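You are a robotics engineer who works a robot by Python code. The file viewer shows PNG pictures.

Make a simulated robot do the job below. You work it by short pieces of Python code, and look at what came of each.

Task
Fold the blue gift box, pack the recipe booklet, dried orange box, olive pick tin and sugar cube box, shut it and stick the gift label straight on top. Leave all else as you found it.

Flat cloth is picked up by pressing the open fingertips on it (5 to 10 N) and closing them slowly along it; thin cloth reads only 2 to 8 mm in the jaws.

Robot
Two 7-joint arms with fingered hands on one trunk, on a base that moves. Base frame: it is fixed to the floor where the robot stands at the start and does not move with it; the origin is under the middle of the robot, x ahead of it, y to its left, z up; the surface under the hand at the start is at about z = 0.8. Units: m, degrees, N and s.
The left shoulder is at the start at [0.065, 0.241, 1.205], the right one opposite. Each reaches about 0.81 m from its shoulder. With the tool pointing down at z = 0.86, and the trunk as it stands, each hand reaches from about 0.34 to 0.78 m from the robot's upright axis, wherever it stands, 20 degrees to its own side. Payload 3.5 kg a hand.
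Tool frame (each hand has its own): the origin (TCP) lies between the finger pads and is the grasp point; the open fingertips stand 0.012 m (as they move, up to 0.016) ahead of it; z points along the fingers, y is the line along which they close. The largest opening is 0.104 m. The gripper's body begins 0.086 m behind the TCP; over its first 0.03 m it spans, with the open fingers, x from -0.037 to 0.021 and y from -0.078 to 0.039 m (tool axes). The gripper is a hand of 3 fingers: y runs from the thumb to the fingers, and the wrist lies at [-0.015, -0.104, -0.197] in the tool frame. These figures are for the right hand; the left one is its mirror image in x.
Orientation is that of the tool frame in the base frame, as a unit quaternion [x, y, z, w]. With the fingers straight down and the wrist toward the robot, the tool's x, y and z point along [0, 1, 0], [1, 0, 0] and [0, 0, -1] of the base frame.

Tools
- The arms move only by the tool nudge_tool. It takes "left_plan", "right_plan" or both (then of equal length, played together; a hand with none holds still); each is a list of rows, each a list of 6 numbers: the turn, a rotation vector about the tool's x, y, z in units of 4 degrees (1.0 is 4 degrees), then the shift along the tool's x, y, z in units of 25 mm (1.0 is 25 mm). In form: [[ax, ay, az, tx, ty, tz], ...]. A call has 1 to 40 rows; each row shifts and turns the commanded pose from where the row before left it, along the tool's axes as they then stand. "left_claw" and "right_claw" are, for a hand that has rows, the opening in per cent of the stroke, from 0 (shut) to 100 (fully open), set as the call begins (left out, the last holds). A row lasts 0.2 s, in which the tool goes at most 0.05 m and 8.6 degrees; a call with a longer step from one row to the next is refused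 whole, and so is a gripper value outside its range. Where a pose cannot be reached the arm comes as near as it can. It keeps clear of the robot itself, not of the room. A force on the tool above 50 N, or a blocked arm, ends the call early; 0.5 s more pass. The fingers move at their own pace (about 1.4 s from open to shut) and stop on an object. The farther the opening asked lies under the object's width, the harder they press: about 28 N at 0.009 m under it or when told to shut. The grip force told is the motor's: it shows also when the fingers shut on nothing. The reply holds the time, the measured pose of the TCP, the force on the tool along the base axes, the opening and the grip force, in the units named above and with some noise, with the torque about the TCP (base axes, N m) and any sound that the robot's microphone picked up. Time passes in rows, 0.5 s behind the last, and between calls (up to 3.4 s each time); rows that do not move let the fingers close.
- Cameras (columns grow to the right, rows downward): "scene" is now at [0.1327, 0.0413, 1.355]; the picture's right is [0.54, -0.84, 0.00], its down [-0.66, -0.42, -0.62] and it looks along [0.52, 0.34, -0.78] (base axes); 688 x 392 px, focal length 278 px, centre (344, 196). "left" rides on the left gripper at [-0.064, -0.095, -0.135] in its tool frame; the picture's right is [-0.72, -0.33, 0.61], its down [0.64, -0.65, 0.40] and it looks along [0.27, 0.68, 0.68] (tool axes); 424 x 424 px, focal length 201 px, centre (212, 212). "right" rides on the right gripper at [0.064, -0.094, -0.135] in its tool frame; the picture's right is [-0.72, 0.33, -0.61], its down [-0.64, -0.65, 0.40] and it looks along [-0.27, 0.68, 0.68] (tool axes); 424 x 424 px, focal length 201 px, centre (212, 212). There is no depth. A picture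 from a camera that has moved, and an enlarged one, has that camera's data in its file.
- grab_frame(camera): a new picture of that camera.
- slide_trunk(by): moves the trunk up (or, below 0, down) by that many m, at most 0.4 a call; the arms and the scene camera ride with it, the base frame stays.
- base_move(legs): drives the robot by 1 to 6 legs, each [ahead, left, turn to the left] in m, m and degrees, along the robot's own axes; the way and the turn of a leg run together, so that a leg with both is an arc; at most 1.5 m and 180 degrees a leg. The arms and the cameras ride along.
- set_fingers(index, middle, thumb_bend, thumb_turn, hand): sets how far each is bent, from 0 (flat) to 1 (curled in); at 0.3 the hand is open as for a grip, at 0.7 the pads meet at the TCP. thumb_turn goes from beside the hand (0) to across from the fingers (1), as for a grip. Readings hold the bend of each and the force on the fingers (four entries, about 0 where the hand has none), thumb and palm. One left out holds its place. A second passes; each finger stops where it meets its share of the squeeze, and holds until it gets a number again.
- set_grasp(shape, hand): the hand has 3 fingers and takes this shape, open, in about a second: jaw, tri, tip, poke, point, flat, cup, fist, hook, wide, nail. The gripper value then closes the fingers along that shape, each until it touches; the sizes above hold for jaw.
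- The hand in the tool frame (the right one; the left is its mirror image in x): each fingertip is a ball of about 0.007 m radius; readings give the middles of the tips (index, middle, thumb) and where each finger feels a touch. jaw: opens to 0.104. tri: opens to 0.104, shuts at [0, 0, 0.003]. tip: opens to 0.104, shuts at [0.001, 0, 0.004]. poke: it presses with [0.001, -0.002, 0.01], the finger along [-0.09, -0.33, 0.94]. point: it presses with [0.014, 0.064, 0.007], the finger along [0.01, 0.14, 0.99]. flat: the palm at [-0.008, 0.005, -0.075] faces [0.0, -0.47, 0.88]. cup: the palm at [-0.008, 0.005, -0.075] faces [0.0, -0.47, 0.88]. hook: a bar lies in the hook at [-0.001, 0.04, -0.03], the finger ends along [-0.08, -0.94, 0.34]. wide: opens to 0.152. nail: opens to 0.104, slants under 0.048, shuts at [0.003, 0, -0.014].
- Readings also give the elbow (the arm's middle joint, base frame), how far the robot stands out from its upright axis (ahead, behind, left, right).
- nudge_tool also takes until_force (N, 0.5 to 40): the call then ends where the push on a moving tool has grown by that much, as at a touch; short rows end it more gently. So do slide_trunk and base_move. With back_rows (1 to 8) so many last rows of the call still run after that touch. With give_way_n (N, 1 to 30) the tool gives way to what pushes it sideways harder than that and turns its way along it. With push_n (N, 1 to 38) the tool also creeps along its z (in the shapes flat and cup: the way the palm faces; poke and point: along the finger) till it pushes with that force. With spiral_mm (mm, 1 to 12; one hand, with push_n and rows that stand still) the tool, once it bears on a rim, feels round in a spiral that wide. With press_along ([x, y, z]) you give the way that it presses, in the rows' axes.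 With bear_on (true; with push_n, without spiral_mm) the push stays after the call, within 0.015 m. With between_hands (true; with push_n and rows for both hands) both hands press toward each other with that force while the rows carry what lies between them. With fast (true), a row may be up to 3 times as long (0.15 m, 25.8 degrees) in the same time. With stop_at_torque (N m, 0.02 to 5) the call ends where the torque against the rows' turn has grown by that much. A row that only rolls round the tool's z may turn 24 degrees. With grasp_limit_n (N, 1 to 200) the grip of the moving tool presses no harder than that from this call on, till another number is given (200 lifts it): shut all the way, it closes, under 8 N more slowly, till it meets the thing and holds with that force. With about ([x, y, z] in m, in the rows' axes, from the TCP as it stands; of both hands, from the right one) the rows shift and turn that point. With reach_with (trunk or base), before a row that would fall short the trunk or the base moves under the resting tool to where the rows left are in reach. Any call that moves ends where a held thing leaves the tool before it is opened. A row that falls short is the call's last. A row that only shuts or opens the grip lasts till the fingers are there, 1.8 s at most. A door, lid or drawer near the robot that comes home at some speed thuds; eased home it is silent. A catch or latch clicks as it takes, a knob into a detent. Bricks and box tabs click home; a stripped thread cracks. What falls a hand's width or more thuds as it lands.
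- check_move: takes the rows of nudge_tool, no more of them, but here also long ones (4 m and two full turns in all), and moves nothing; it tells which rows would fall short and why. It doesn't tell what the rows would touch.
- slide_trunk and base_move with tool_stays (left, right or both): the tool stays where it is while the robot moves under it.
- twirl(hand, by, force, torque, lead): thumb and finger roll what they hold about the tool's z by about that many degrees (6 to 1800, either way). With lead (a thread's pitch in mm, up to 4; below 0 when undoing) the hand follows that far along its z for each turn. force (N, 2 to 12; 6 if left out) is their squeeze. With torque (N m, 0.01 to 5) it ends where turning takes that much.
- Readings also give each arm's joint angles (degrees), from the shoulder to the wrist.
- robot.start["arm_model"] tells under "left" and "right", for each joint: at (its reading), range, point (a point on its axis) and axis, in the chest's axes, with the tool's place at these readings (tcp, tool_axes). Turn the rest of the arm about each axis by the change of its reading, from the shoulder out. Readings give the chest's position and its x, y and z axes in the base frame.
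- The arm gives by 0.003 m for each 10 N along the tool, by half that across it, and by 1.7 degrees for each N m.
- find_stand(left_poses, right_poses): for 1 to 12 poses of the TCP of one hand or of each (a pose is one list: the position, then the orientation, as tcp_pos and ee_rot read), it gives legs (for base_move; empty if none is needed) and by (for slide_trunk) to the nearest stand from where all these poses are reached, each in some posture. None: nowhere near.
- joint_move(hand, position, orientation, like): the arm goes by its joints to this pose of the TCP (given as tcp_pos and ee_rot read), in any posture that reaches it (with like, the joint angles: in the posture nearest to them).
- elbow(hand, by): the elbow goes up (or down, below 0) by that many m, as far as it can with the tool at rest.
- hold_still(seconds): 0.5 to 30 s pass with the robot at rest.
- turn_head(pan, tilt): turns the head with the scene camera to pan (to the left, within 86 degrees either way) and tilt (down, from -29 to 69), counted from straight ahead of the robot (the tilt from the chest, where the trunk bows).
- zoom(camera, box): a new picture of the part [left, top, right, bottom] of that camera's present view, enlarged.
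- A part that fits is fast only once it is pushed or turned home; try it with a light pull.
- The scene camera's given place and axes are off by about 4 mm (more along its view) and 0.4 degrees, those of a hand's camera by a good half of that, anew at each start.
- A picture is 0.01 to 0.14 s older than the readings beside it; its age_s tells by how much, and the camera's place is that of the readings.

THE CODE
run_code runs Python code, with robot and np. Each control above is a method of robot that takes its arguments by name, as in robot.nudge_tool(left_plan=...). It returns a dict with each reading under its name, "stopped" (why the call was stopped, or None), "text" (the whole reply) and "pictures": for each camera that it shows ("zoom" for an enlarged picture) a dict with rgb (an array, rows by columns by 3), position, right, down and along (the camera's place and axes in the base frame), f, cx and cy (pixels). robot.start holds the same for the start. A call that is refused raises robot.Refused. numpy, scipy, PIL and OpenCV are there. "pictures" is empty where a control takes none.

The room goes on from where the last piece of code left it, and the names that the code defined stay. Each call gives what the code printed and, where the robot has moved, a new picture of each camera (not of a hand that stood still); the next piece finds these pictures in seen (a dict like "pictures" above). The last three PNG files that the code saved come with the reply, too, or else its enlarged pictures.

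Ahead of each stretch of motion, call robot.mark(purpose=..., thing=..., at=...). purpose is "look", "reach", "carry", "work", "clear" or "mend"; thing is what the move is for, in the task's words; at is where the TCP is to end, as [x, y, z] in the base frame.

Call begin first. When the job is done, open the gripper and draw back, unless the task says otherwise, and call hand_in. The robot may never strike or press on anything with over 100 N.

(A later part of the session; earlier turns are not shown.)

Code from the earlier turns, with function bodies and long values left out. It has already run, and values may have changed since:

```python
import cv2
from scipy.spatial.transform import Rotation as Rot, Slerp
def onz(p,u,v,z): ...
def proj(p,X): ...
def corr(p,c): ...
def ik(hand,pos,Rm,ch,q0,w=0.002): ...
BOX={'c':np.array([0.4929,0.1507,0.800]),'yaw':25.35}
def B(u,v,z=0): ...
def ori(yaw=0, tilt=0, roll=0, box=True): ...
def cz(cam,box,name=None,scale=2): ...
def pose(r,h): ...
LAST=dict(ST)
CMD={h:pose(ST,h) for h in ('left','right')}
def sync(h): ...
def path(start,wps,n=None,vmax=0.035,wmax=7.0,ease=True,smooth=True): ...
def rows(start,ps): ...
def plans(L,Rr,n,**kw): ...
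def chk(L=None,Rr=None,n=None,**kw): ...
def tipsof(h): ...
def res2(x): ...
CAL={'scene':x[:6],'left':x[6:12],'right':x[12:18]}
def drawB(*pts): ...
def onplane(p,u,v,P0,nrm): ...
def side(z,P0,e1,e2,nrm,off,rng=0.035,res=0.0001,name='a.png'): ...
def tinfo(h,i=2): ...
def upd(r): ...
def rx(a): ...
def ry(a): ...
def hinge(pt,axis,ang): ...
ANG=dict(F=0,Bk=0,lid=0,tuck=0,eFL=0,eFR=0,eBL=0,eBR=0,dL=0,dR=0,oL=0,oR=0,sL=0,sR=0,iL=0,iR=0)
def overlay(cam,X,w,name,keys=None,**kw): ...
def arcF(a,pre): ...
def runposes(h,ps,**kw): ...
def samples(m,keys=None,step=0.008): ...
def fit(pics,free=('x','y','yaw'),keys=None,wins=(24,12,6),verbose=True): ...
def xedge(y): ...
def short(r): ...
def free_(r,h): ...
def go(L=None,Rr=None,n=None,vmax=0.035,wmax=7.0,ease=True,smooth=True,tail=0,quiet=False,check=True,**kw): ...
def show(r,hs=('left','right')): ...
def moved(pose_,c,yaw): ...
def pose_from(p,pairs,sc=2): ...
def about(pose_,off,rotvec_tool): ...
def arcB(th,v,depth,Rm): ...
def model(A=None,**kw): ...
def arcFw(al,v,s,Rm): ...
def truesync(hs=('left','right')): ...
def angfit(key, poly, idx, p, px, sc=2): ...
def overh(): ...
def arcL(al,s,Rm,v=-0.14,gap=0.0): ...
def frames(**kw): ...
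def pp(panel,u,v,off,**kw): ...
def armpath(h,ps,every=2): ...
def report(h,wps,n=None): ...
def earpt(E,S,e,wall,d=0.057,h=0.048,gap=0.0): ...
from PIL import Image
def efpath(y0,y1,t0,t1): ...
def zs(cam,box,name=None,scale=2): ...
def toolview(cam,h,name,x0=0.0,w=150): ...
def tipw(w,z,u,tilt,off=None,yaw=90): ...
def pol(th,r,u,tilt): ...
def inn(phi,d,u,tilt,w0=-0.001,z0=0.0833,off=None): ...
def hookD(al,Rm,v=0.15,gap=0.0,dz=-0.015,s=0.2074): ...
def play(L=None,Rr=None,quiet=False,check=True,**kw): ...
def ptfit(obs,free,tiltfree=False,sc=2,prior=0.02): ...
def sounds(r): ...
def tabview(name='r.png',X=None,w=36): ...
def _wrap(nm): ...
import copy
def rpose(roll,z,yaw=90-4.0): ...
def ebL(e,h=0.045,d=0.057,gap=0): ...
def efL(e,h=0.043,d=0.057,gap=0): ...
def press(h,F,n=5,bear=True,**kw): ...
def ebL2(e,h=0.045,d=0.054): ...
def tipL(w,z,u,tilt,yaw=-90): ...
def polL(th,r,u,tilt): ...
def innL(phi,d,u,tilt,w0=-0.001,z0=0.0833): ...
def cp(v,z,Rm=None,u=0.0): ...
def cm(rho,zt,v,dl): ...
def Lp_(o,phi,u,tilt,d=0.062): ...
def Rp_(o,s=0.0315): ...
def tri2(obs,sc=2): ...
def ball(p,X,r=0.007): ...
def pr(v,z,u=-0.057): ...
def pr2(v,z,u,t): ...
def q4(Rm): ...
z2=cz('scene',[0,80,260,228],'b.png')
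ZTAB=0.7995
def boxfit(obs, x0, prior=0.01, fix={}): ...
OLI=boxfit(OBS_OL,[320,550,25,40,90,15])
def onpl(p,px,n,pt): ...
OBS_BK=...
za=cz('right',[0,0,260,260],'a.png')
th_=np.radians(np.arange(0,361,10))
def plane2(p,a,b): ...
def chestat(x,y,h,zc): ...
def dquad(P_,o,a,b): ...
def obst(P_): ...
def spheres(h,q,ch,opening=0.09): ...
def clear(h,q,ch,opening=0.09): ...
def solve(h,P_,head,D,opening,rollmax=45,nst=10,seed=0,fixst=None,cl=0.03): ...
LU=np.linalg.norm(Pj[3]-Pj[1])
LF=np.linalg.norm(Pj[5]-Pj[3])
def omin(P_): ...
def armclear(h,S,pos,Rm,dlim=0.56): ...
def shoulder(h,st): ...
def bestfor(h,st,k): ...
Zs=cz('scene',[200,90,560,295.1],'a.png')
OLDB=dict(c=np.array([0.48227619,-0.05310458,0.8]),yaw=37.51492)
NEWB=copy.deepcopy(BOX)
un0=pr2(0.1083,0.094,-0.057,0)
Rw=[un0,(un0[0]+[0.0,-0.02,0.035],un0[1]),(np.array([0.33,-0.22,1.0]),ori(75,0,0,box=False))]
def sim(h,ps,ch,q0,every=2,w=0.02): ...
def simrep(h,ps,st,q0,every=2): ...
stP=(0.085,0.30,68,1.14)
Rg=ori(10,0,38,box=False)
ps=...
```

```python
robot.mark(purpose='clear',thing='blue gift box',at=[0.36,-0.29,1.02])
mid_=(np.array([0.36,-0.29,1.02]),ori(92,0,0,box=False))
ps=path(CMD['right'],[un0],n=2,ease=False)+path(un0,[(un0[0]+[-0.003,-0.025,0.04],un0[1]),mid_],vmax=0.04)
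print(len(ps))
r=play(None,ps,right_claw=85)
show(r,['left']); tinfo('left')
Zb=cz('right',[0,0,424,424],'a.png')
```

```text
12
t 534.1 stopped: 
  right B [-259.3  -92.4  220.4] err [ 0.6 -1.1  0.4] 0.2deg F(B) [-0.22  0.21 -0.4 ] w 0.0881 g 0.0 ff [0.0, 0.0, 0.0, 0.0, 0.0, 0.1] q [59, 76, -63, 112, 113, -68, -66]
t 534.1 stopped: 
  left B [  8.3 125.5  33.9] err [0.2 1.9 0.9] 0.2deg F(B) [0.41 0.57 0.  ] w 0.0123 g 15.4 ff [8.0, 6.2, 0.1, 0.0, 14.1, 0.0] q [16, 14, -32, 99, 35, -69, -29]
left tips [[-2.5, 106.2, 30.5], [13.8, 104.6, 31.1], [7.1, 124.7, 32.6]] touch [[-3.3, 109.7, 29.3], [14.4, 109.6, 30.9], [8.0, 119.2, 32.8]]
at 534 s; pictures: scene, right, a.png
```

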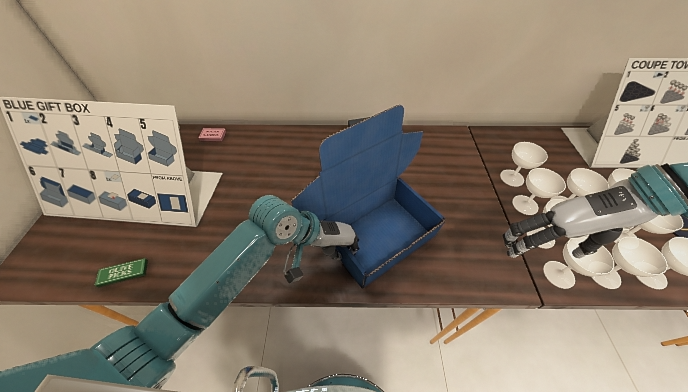

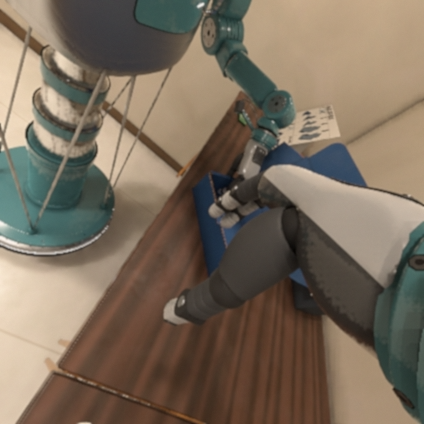

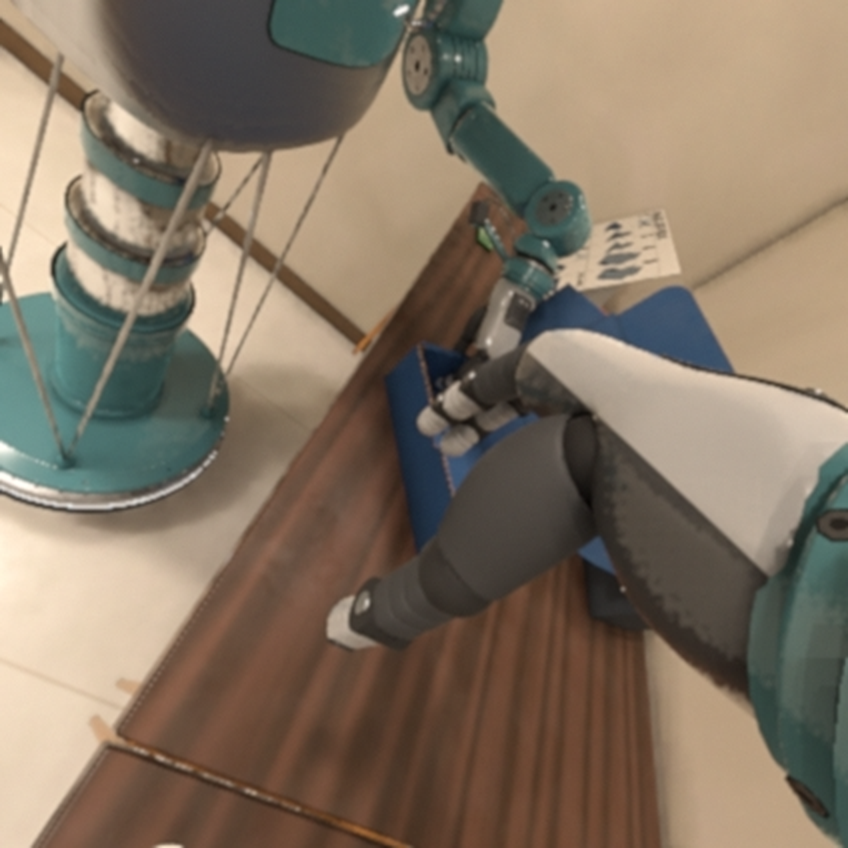

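```python
print(Zb['position'])
im=np.array(Image.fromarray(Zb['rgb'].astype(np.uint8)).resize((1272,1272),Image.LANCZOS))
for zz,rx_,ry_,col in((0.2,.24,.24,(255,0,0)),(0.6,.1,.1,(0,255,0)),(0.8,.1,.1,(0,255,255)),(0.8,.2,.2,(0,255,255)),(0.9,.14,.17,(255,255,0)),(1.0,.14,.17,(255,128,0)),(1.1,.14,.17,(255,0,255))):
    a=proj(Zb,np.c_[rx_*np.cos(th_),ry_*np.sin(th_),np.full_like(th_,zz)])*3
    cv2.polylines(im,[a.astype(np.int32)],False,col,1)
Image.fromarray(im[:900,:900]).save('a.png')
# rods: front-left anchor -> front centre ; front-left anchor -> left
def line2(p1,a1,b1,p2,a2,b2):
    n1,o1=plane2(p1,a1,b1); n2,o2=plane2(p2,a2,b2)
    return [np.round(np.r_[np.linalg.solve(np.array([n1[:2],n2[:2]]),np.array([n1@o1-n1[2]*z_,n2@o2-n2[2]*z_])),z_],3).tolist() for z_ in (0.2,0.5,0.8,0.9,1.0)]
print(line2(za,(99,640),(79,0),Zb,(213,400),(267,155)))
print(line2(za,(113,640),(617,0),Zb,(215,400),(340,138)))
print(tri2([(za,(102,650)),(Zb,(213,410))]))
print(onz(Zb,68/2,458/2,0.2),onz(Zb,213/2,410/2,0.2))
```

```text
[ 0.30089851 -0.39062249  1.15851375]
[[0.174, 0.086, 0.2], [0.16, 0.027, 0.5], [0.146, -0.033, 0.8], [0.141, -0.053, 0.9], [0.137, -0.073, 1.0]]
[[0.17, 0.074, 0.2], [0.145, 0.104, 0.5], [0.12, 0.133, 0.8], [0.112, 0.143, 0.9], [0.103, 0.153, 1.0]]
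(array([0.17427693, 0.06303603, 0.31460829]), [[0.1, -0.9], [0.1, 0.4]])
[ 0.05454061 -0.14028512  0.2       ] [0.1562488  0.12513176 0.2       ]
at 534 s; pictures: a.png
```

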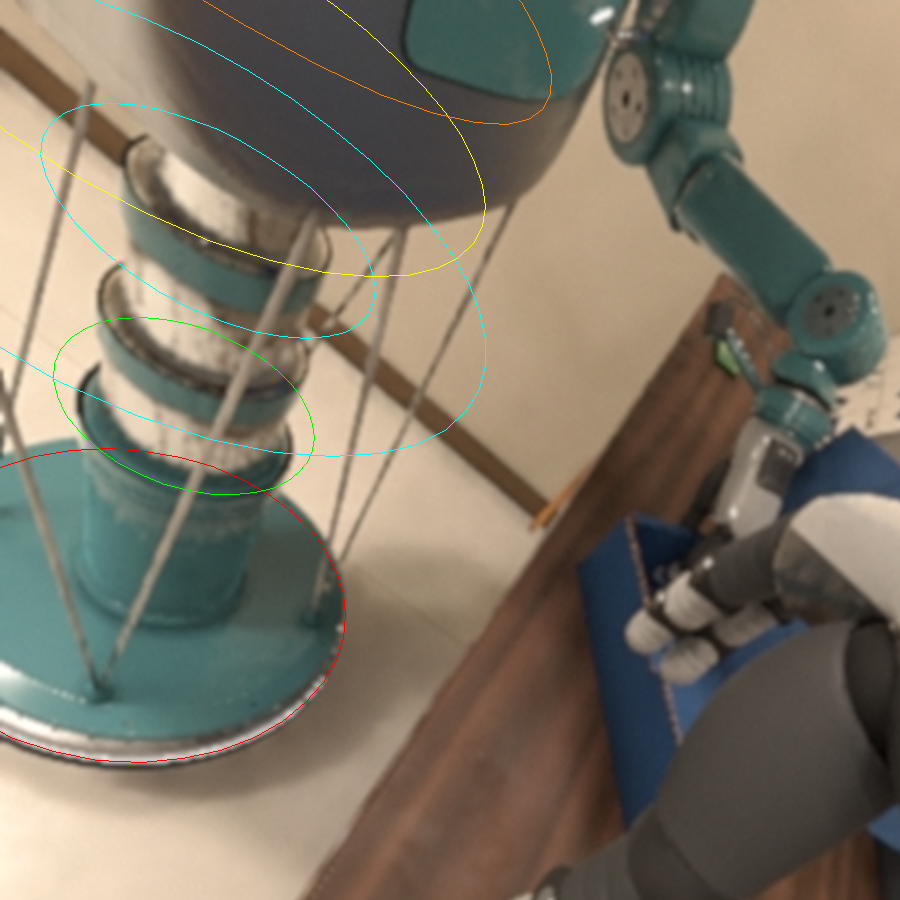

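```python
def swtab(h,S,pos,Rm,sws=(60,90,120,135,150,180)):
    s=-1 if h=='left' else 1
    W=pos+Rm@np.array([-0.015*s,-0.104,-0.197]); d=np.linalg.norm(W-S)
    a=(LU**2-LF**2+d*d)/(2*d); rr=np.sqrt(max(LU**2-a*a,0)); e=(W-S)/d; up=np.array([0,0,1.])-e*e[2]; up/=np.linalg.norm(up); sd=np.cross(up,e)*(-s)
    out=[]
    for w_ in np.radians(sws):
        E=S+a*e+rr*(np.cos(w_)*up+np.sin(w_)*sd); t=np.linspace(0,1,20)[:,None]
        out.append(round(1000*min((omin(E*(1-t)+W*t)-0.043).min(),(omin(E*(1-t)+S*t)-0.055).min())))
    return round(d,3),out
for zc in (1.1,1.15):
  for y_ in (0.2,0.25,0.3):
    st=(xedge(y_)-0.2,y_,70,zc); S=shoulder('right',st)
    print(zc,y_,np.round(S,3),[(r_,)+swtab('right',S,np.array([0.811,0.70,0.81]),ori(10,0,r_,box=False)) for r_ in (35,45,55)])
Zs=cz('scene',[200,90,560,295.1],'a.png')
```

```text
1.1 0.2 [0.346 0.206 1.096] [(35, np.float64(0.538), [12, 33, 38, 34, 25, -8]), (45, np.float64(0.532), [33, 54, 57, 53, 44, 9]), (55, np.float64(0.532), [52, 71, 74, 68, 59, 24])]
1.1 0.25 [0.341 0.256 1.096] [(35, np.float64(0.511), [15, 39, 44, 39, 28, -16]), (45, np.float64(0.507), [33, 57, 60, 55, 43, -1]), (55, np.float64(0.509), [51, 73, 74, 67, 56, 12])]
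1.1 0.3 [0.336 0.306 1.096] [(35, np.float64(0.487), [14, 38, 44, 38, 24, -37]), (45, np.float64(0.485), [30, 55, 58, 51, 37, -22]), (55, np.float64(0.489), [47, 69, 70, 62, 48, -10])]
1.15 0.2 [0.341 0.193 1.147] [(35, np.float64(0.564), [-9, 6, 8, 5, -2, -23]), (45, np.float64(0.56), [14, 28, 30, 26, 19, -4]), (55, np.float64(0.562), [30, 44, 45, 41, 34, 11])]
1.15 0.25 [0.337 0.243 1.147] [(35, np.float64(0.537), [0, 19, 22, 16, 6, -28]), (45, np.float64(0.535), [18, 37, 39, 33, 23, -12]), (55, np.float64(0.539), [34, 52, 53, 46, 36, 2])]
1.15 0.3 [0.332 0.293 1.147] [(35, np.float64(0.513), [4, 21, 24, 17, 4, -39]), (45, np.float64(0.513), [18, 38, 39, 31, 18, -27]), (55, np.float64(0.519), [33, 52, 51, 43, 29, -14])]
at 534 s; pictures: a.png
```

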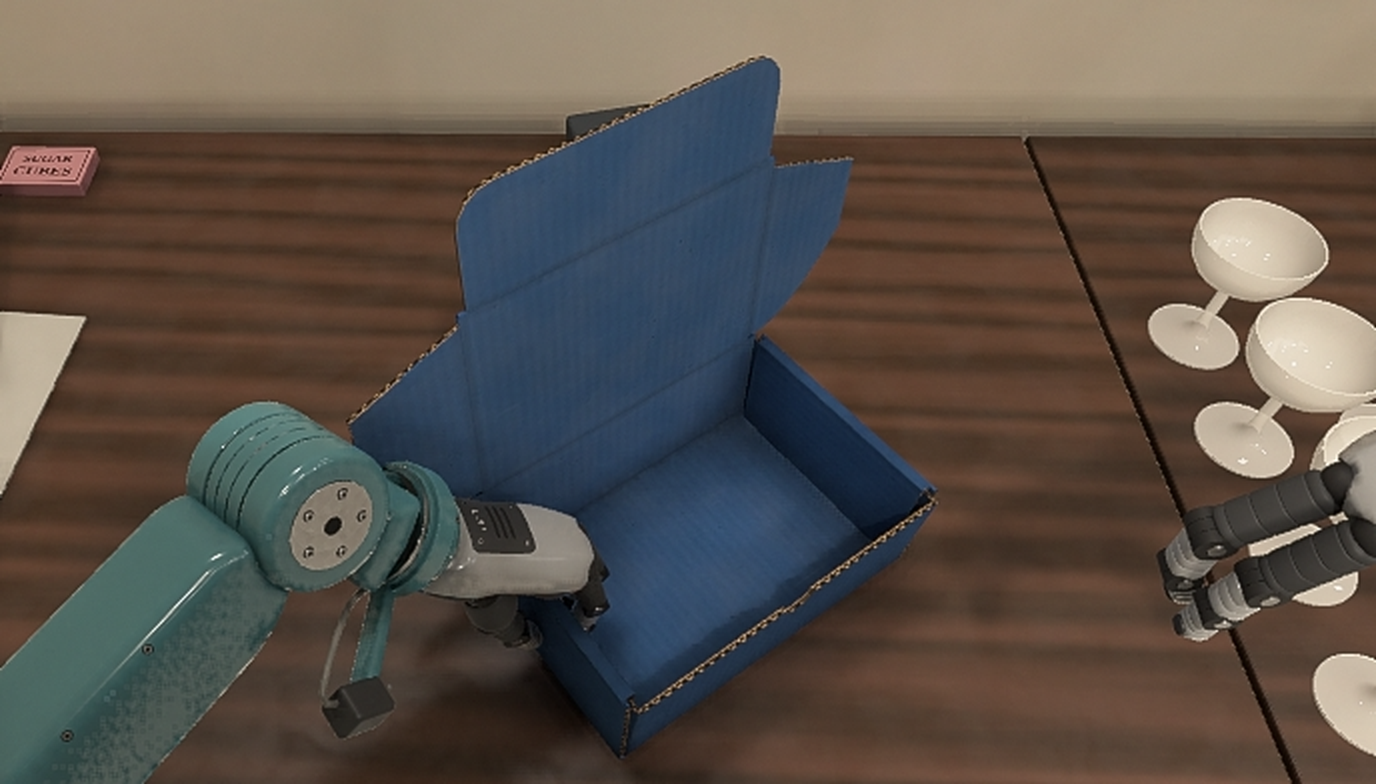

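```python
ptfit([(Zs,'dR',.275,-.178,0,(852,159)),(Zs,'dL',.275,.178,0,(349,423)),(Zs,'lid',.3085,.1083,0,(457,316)),(Zs,'base',-.0795,.12,0.0015,(622,758)),(Zs,'base',.0765,-.1108,-0.0015,(744,414)),(Zs,'oR',.0785,-.2008,0.0015,(762,337)),(Zs,'oR',-.0785,-.2008,0.0015,(935,490))],['x','y','yaw','Bk'])
stP=(0.075,0.34,53,1.10); S=shoulder('right',stP); print(S)
print([(r_,)+swtab('right',S,np.array([0.811,0.70,0.81]),ori(10,0,r_,box=False)) for r_ in (35,45,55)])
def torobot(ps_,st):
    Rz=Rot.from_euler('z',-st[2],degrees=True).as_matrix(); return (Rz@(ps_[0]-[st[0],st[1],0]),Rz@ps_[1])
TRAV=torobot((np.array([0.785,0.56,1.21]),ori(10,0,35,box=False)),stP); print(TRAV[0])
c0=BOX['c'].copy(); y0=BOX['yaw']; cT=np.array([0.475,-0.112,0.8]); yT=-2.0
n=22; w=np.ones(n); w[[0,-1]]=.35; w[[1,-2]]=.7; ts=np.cumsum(w)/w.sum()
Lps=[moved(CMD['left'],c0+(cT-c0)*t,y0+(yT-y0)*t) for t in ts]
Rps=path(CMD['right'],[(np.array([0.43,-0.41,1.14]),ori(25,0,12,box=False)),TRAV],n=n)
print(robot.check_move(left_plan=rows(CMD['left'],Lps),right_plan=rows(CMD['right'],Rps))['text'])
for h,ps in(('left',Lps),('right',Rps)):
    for q,el,wr,ep in armpath(h,ps,4): print(h,np.round(q).astype(int),np.round(el,2),np.round(wr,2),round(ep*1000))
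```

```text
{'x': 480.3, 'y': -48.0, 'yaw': 41.1, 'Bk': 86.8} res [0, 0, -2, 0, 0, 1, -1, 6, -4, -2, 3, -5, 4, -1]
[0.32308691 0.27042882 1.09597386]
[(35, np.float64(0.516), [5, 29, 33, 28, 16, -28]), (45, np.float64(0.514), [24, 47, 50, 44, 32, -12]), (55, np.float64(0.516), [42, 62, 64, 57, 45, 1])]
[ 0.60298848 -0.43463191  1.21      ]
every row is in reach
left fingertips at the last pose, as now bent (base frame): [[0.476, -0.008, 0.829], [0.493, -0.009, 0.83], [0.487, 0.011, 0.832]]
right fingertips at the last pose, as now bent (base frame): [[0.645, -0.466, 1.21], [0.635, -0.475, 1.2], [0.566, -0.399, 1.207]]
left [ 18  14 -33  98  38 -69 -30] [0.14 0.3  1.  ] [0.38 0.15 1.03] 0
left [ 24  14 -35  91  46 -69 -40] [0.17 0.3  1.01] [0.41 0.15 1.03] 0
left [ 30  13 -37  82  53 -71 -50] [0.2  0.29 1.03] [0.44 0.15 1.03] 0
left [ 37  10 -40  71  59 -72 -61] [0.23 0.28 1.05] [0.47 0.14 1.03] 0
left [ 44   6 -42  58  65 -74 -73] [0.26 0.25 1.07] [0.5  0.12 1.03] 0
left [ 51   1 -44  44  69 -75 -83] [0.28 0.23 1.09] [0.53 0.11 1.03] 0
right [ 60  80 -62 111 116 -67 -61] [ 0.12 -0.53  1.25] [ 0.37 -0.42  1.23] 0
right [ 63  88 -58 106 120 -65 -44] [ 0.08 -0.54  1.28] [ 0.36 -0.48  1.28] 0
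right [ 67  89 -55 102 112 -64 -16] [ 0.08 -0.54  1.29] [ 0.36 -0.51  1.32] 0
right [ 69  87 -53 100 101 -59  13] [ 0.09 -0.54  1.28] [ 0.36 -0.51  1.34] 0
right [ 73  79 -53  96  82 -60  47] [ 0.13 -0.53  1.27] [ 0.39 -0.49  1.35] 0
right [ 79  67 -54  89  64 -66  74] [ 0.18 -0.51  1.26] [ 0.44 -0.46  1.36] 0
at 534 s; pictures: scene
```

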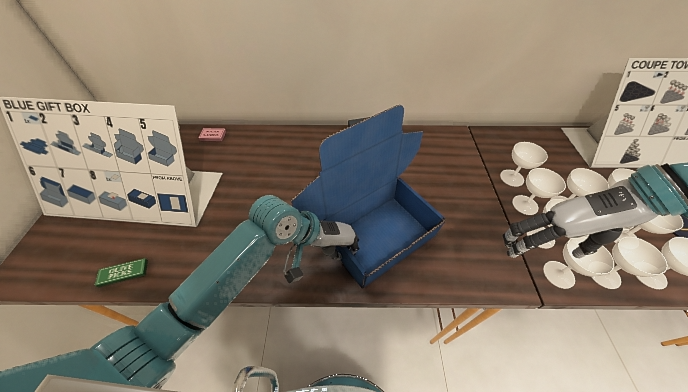

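```python
robot.mark(purpose='carry',thing='blue gift box',at=Lps[-1][0].tolist())
r=play(Lps,Rps)
BOX['c'][:]=cT; BOX['yaw']=yT
tinfo('left'); print(LAST['right_elbow'])
Zs=overlay('scene',B(0.02,0,0.10),340,'a.png',keys=('base','F','Bk','lid','tuck','dL','dR','oL','oR'))
```

```text
t 539.0 stopped: 
  left B [45.4 40.  34. ] err [ 1. -0.  1.] 0.3deg F(B) [-0.22  0.06  0.4 ] w 0.0112 g 16.4 ff [8.5, 5.0, 0.0, 0.0, 13.6, 0.0] q [50, 0, -42, 44, 66, -76, -83]
  right B [-161.4 -372.1  409.6] err [ 0.3 -0.1 -0.4] 0.1deg F(B) [-0.61 -0.4   0.4 ] w 0.0881 g 0.0 ff [0.0, 0.2, 0.1, 0.0, 0.1, 0.1] q [81, 68, -57, 88, 64, -65, 74]
left tips [[-1.1, 104.6, 30.5], [15.1, 103.8, 29.8], [7.7, 123.5, 32.7]] touch [[-1.5, 108.1, 29.8], [16.0, 108.5, 29.7], [8.5, 118.7, 32.5]]
[0.1851, -0.5105, 1.2693]
at 539 s; pictures: scene, right, left, a.png
```

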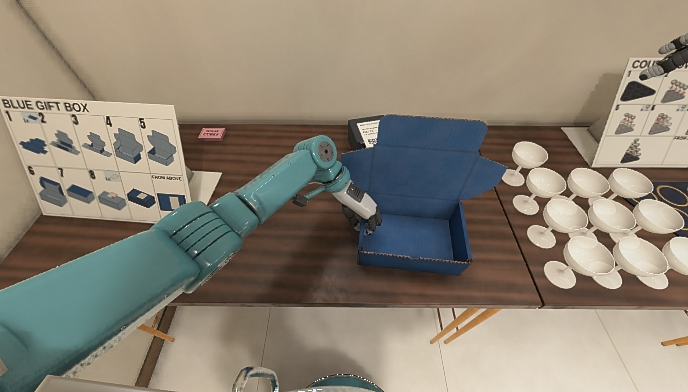

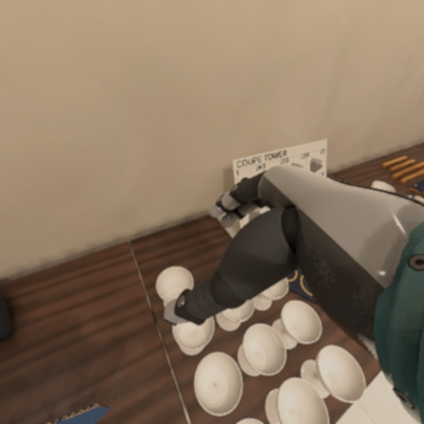

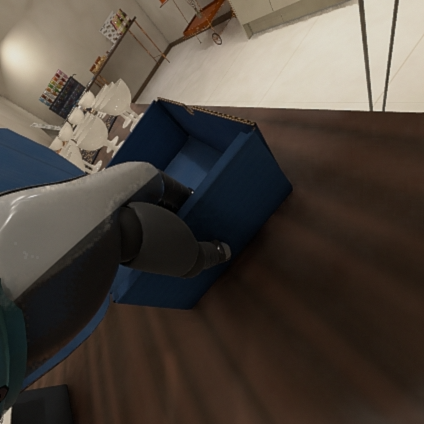

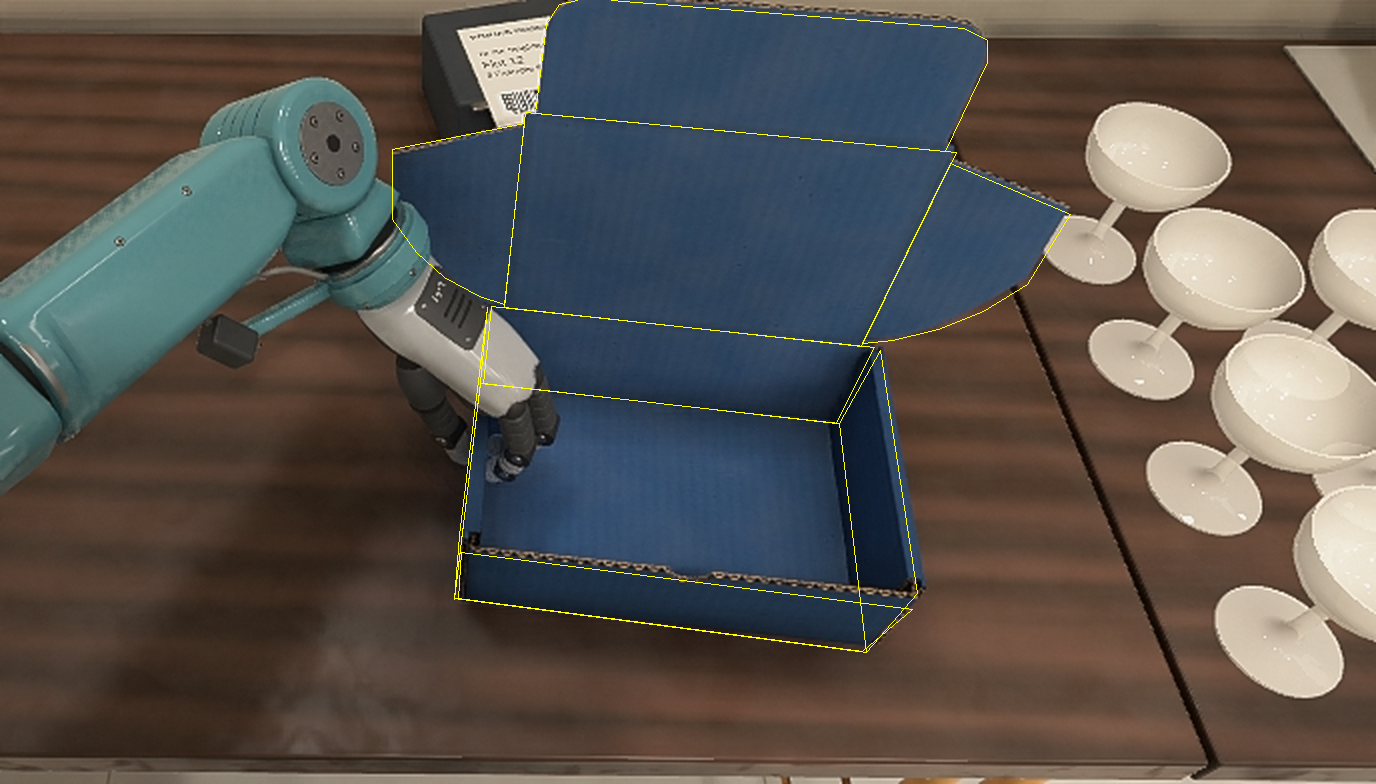

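```python
PARK=(np.array([0.21,0.32,0.86]),ori(-10,0,0,box=False))
p0,R_=CMD['left']
robot.mark(purpose='clear',thing='blue gift box',at=PARK[0].tolist())
Lps=[(p0,R_)]*2+path((p0,R_),[(p0+[-0.006,-0.004,0.075],R_),(np.array([0.40,0.14,0.945]),ori(-75,0,0,box=False)),(np.array([0.28,0.28,0.90]),ori(-35,0,0,box=False)),PARK],vmax=0.04)
print(len(Lps))
for q,el,wr,ep in armpath('left',Lps,3): print(np.round(q).astype(int),np.round(el,2),np.round(wr,2),round(ep*1000))
r=play(Lps,None,left_claw=55,grasp_limit_n=200)
print(r['stands out'],r['left_elbow'])
Zs=cz('scene',[290,100,550,248.1+30],'a.png')
```

```text
21
[ 51   2 -44  49  68 -77 -80] [0.28 0.23 1.09] [0.53 0.11 1.05] 0
[ 49  12 -44  75  69 -82 -58] [0.27 0.28 1.09] [0.5  0.12 1.12] 0
[ 33  33 -35 108  67 -80 -35] [0.19 0.39 1.07] [0.41 0.23 1.14] 0
[ 11  48 -21 126  62 -71 -21] [0.1  0.46 1.08] [0.32 0.3  1.13] 0
[-22  46   4 134  52 -63 -15] [-0.02  0.46  1.08] [0.23 0.34 1.11] 0
[-41  31  17 138  42 -58 -14] [-0.12  0.4   1.09] [0.16 0.36 1.08] 0
[-49  15  21 138  35 -53 -15] [-0.17  0.33  1.09] [0.11 0.35 1.06] 0
t 544.8 stopped: 
  left B [-281.7  422.    58.5] err [-1.8 -0.5 -1.5] 0.5deg F(B) [ 0.62 -0.68 -0.2 ] w 0.057 g 0.1 ff [0.0, 0.1, 0.0, 0.0, 0.0, 0.0] q [-51, 20, 19, 138, 32, -49, -9]
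[0.657, 0.24, 0.418, 0.576] [-0.1675, 0.3518, 1.1022]
at 545 s; pictures: scene, left, a.png
```

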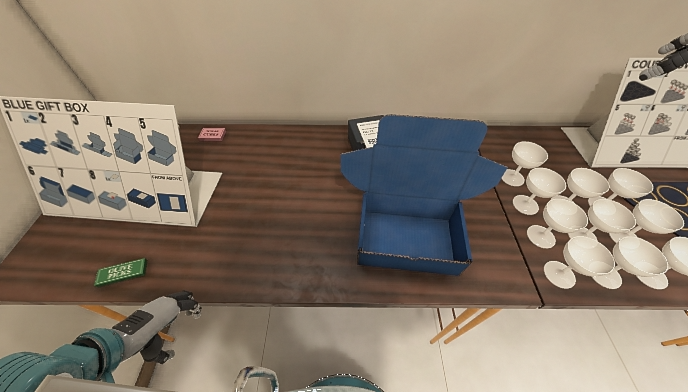

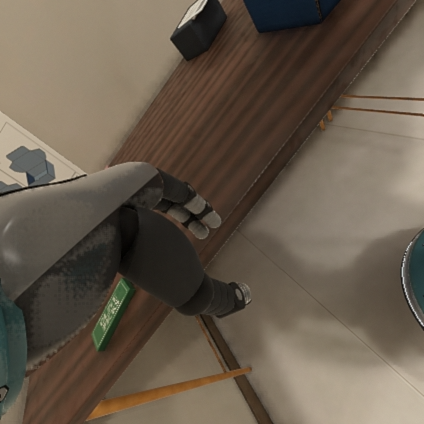

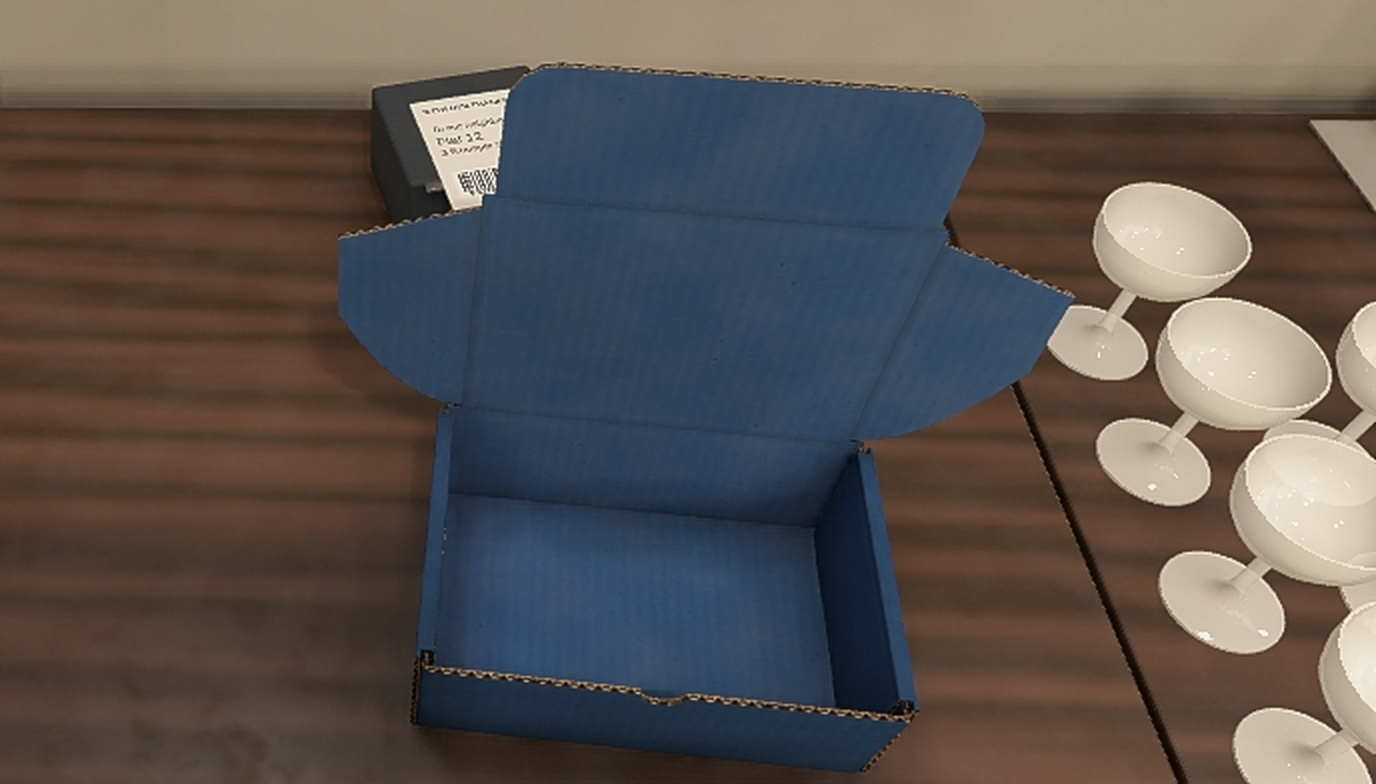

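```python
ptfit([(Zs,'dR',.275,-.178,0,(1074,295)),(Zs,'dL',.275,.178,0,(339,238)),(Zs,'lid',.3085,.1083,0,(483,195)),(Zs,'lid',.3085,-.1083,0,(946,230)),(Zs,'base',-.0795,.1195,0.0015,(412,723)),(Zs,'base',-.0795,-.1195,0.0015,(861,772)),(Zs,'base',.0765,-.1108,-0.0015,(813,527)),(Zs,'base',.0765,.1108,-0.0015,(447,492)),(Zs,'F',-.156,.1164,0,(419,668)),(Zs,'F',-.156,-.1164,0,(912,717))],['x','y','yaw','Bk','F'])
pl_=corr(seen['left'],CAL['left']); print('foot',onz(pl_,251,369,0.0),onz(pl_,321,128,0))
PICBOX0=Zs
```

```text
{'x': 478.5, 'y': -113.9, 'yaw': -0.6, 'Bk': 87.4, 'F': 85.5} res [-1, 0, -1, -1, 0, 0, 4, 0, 0, 3, 1, 2, -1, -4, 0, -3, 4, -1, -1, 1]
foot [0.30127451 0.82245858 0.        ] [ 9.35303843e-01 -3.22003865e-01  1.11022302e-16]
at 545 s; pictures: none, as the robot has not moved
```

```python
robot.mark(purpose='reach',thing='recipe booklet',at=[0.785,0.56,1.21])
r=upd(robot.base_move(legs=[[0.075,0.34,53]]))
print(r['text'])
```

```text
time_s: 547.9
left_tcp_pos: [-0.2129, 0.6832, 0.8595]
left_ee_rot: [0.395, 0.919, 0.002, -0.001]
left_ft_force: [0.1, 0.0, 0.1]
left_torque: [0.02, 0.03, 0.0]
left_gripper_width: 0.057
left_gripper_force: 0.0
left_shape: jaw
left_bend: [0.48, 0.48, 0.48, 1.0]
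left_finger forces: [0.0, 0.1, 0.0, 0.1, 0.0, 0.1]
left_fingertips: [[-0.006, 0.0367, 0.0039], [0.0117, 0.0358, 0.004], [-0.0002, -0.036, 0.0023]]
left_joint angles: [-50.8, 20.0, 19.2, 138.4, 32.4, -49.4, -9.1]
left_elbow: [-0.4649, 0.4029, 1.1021]
right_tcp_pos: [0.6282, 0.5473, 1.2096]
right_ee_rot: [0.611, 0.733, 0.193, -0.23]
right_ft_force: [0.1, -0.2, 0.2]
right_torque: [-0.03, 0.0, -0.01]
right_gripper_width: 0.0881
right_gripper_force: 0.0
right_shape: jaw
right_bend: [0.36, 0.36, 0.36, 0.98]
right_finger forces: [0.1, 0.0, 0.1, 0.0, 0.0, 0.0]
right_fingertips: [[0.0063, 0.0525, 0.0043], [-0.0109, 0.0509, 0.0028], [-0.0002, -0.0522, 0.0025]]
right_joint angles: [81.1, 67.7, -57.2, 88.4, 64.3, -65.2, 74.0]
right_elbow: [0.437, 0.1614, 1.2673]
trunk travel left (down, up): [-0.38, 0.374]
robot x, y, heading: [-0.0797, 0.322, 53.2]
stands out: [0.657, 0.24, 0.419, 0.575]
chest position: [-0.0667, 0.3464, 1.2855]
chest axes: [[0.5963, 0.7994, -0.0727], [-0.8016, 0.5979, -0.0005], [0.0431, 0.0585, 0.9974]]
head pan, tilt: [6.0, 52.0]
at 548 s; pictures: scene, right, left
```

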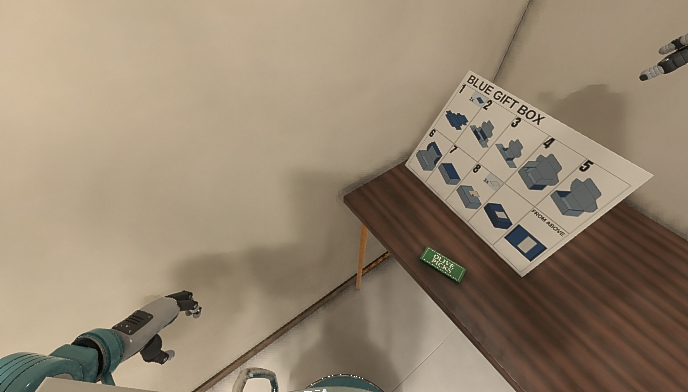

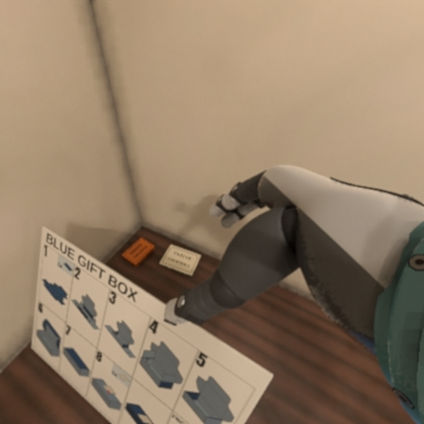

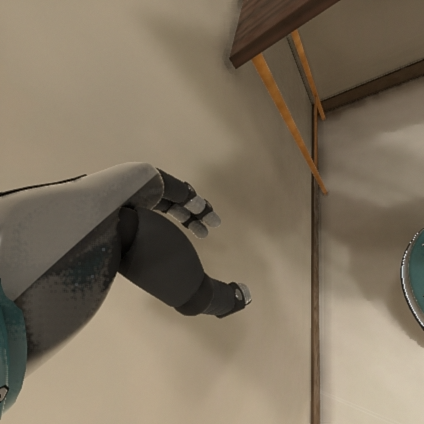

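```python
def resync():
    for h in('left','right'): sync(h)
resync()
Zi=cz('right',[105,205,215,315],'a.png')
Zi2=cz('right',[20,170,300,424-0] if False else [20,150,294,424],'b.png')
Zo=cz('scene',[400,225,500,282],'c.png')
print(Zi['position'])
```

```text
[0.5357738  0.50203538 1.35955067]
at 548 s; pictures: a.png, b.png, c.png
```

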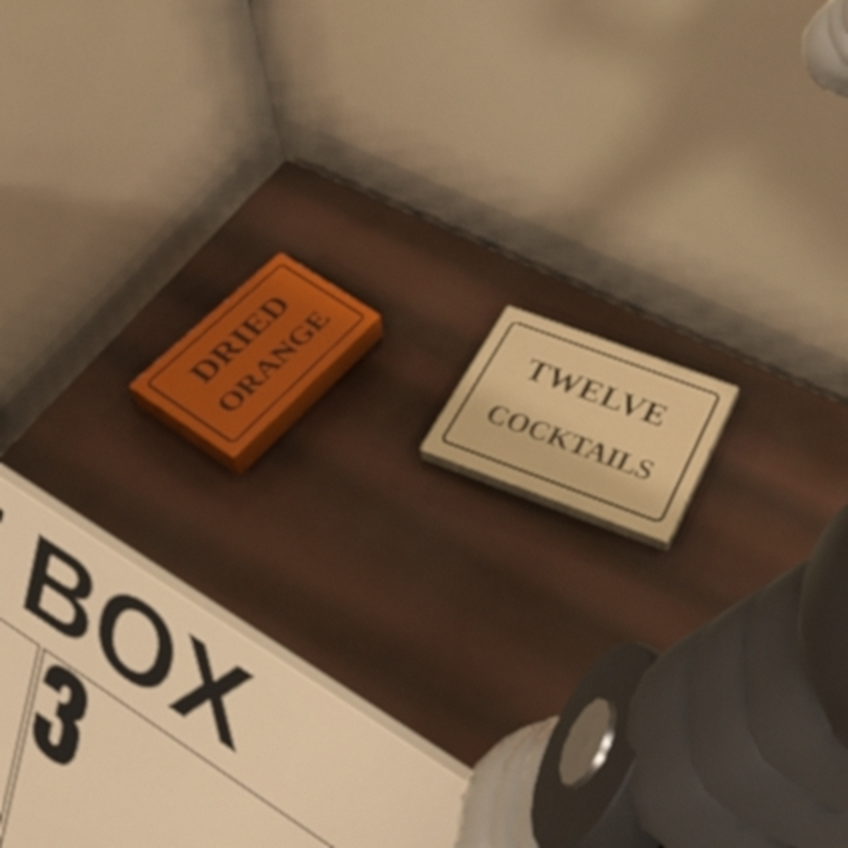

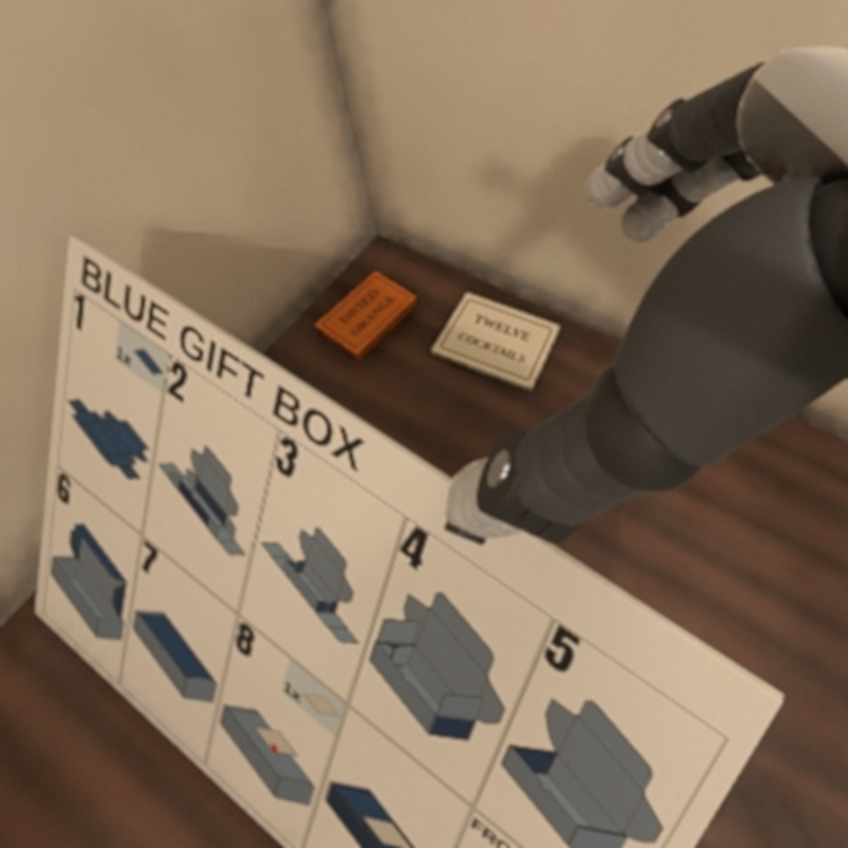

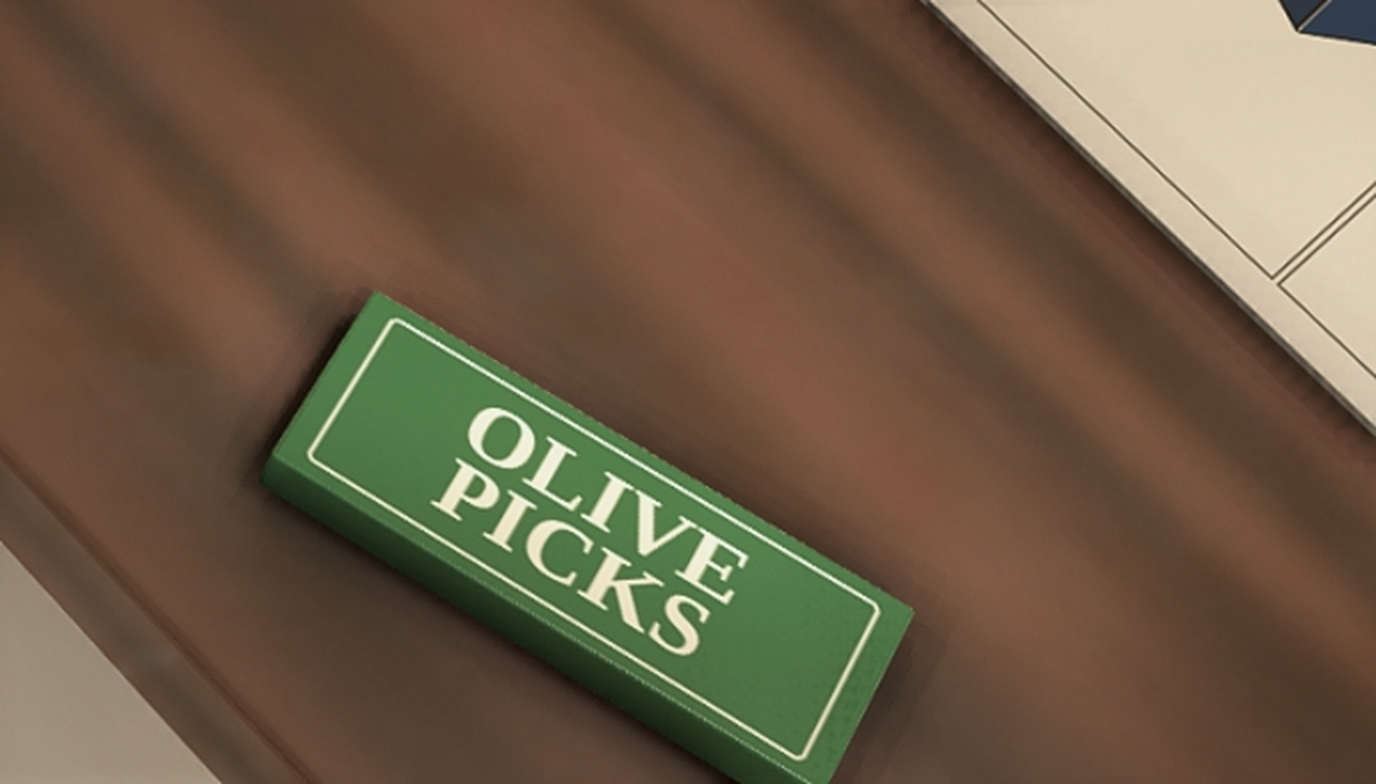

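```python
OBS_BK2=[(Zi,(1,1,1),(509,305)),(Zi,(1,-1,1),(739,386)),(Zi,(-1,1,1),(420,450)),(Zi,(-1,-1,1),(669,543)),(Zi,(-1,1,0),(421,459)),(Zi,(-1,-1,0),(667,551))]
boxfit(OBS_BK2,[808,715,10,73,106,6]); BK=boxfit(OBS_BK2+OBS_BK,[808,715,10,73,106,6])
OBS_OR=[(Zi,(1,1,1),(281,253)),(Zi,(1,-1,1),(383,315)),(Zi,(-1,1,1),(129,386)),(Zi,(-1,-1,1),(235,460)),(Zi,(-1,-1,0),(240,475)),(Zi,(1,-1,0),(381,334)),(Zi,(-1,1,0),(135,402))]
ORG=boxfit(OBS_OR,[760,845,0,80,55,12])
boxfit([(Zo,(1,1,1),(376,292)),(Zo,(1,-1,1),(914,609)),(Zo,(-1,1,1),(272,456)),(Zo,(-1,1,0),(262,483))],OLI,fix=('a','b','h'))
print('table corner',onz(Zi,287/2,160/2,ZTAB),onz(Zi,0,455/2,ZTAB),onz(Zi,848/2,398/2,ZTAB))
print('board top',onz(Zi2,783/2,695/2,1.063),onz(Zi2,70/2,238/2,1.062),tri2([(Zi2,(783,695)),(z2,(927,136))]))
# room corner line
nC,oC=plane2(Zi2,(322,0),(372,215)); nD,oD=plane2(z2,(432,0),(516,110))
print('room corner',np.linalg.solve(np.array([nC[:2],nD[:2]]),np.array([nC@oC-nC[2]*1.0,nD@oD-nD[2]*1.0])))
```

```text
{'x': 804.9, 'y': 705.2, 'yaw': 10.7, 'a': 74.9, 'b': 105.1, 'h': 6.5} [0, 0, 0, 0, 0, 0, -1, 0, 1, 0, 1, 0]
{'x': 803.0, 'y': 705.1, 'yaw': 10.4, 'a': 72.2, 'b': 104.0, 'h': 11.9} [-3, -2, -4, -1, -1, -6, -4, -6, 1, 1, -2, 1, 1, 0, 1, -1, 1, 0, 1, 1, 13, -8, 13, -6, 17, -11]
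{'x': 756.7, 'y': 830.3, 'yaw': -1.8, 'a': 80.2, 'b': 56.7, 'h': 11.8} [-1, 0, -1, 2, 0, 0, 0, -1, 0, 0, 4, -1, 1, 0]
{'x': 324.7, 'y': 544.1, 'yaw': 22.5, 'a': 39.5, 'b': 100.1, 'h': 11.8} [0, -1, 1, 0, 1, -1, -3, 1]
table corner [0.84404894 0.89938239 0.7995    ] [0.67381397 0.88456568 0.7995    ] [0.87523154 0.62100279 0.7995    ]
board top [0.61208302 0.42872815 1.063     ] [0.6020721  0.85119563 1.062     ] (array([0.60899667, 0.43147305, 1.06982607]), [[-3.7, 2.3], [2.9, -2.6]])
room corner [0.85278913 0.9136702 ]
at 548 s; pictures: none, as the robot has not moved
```

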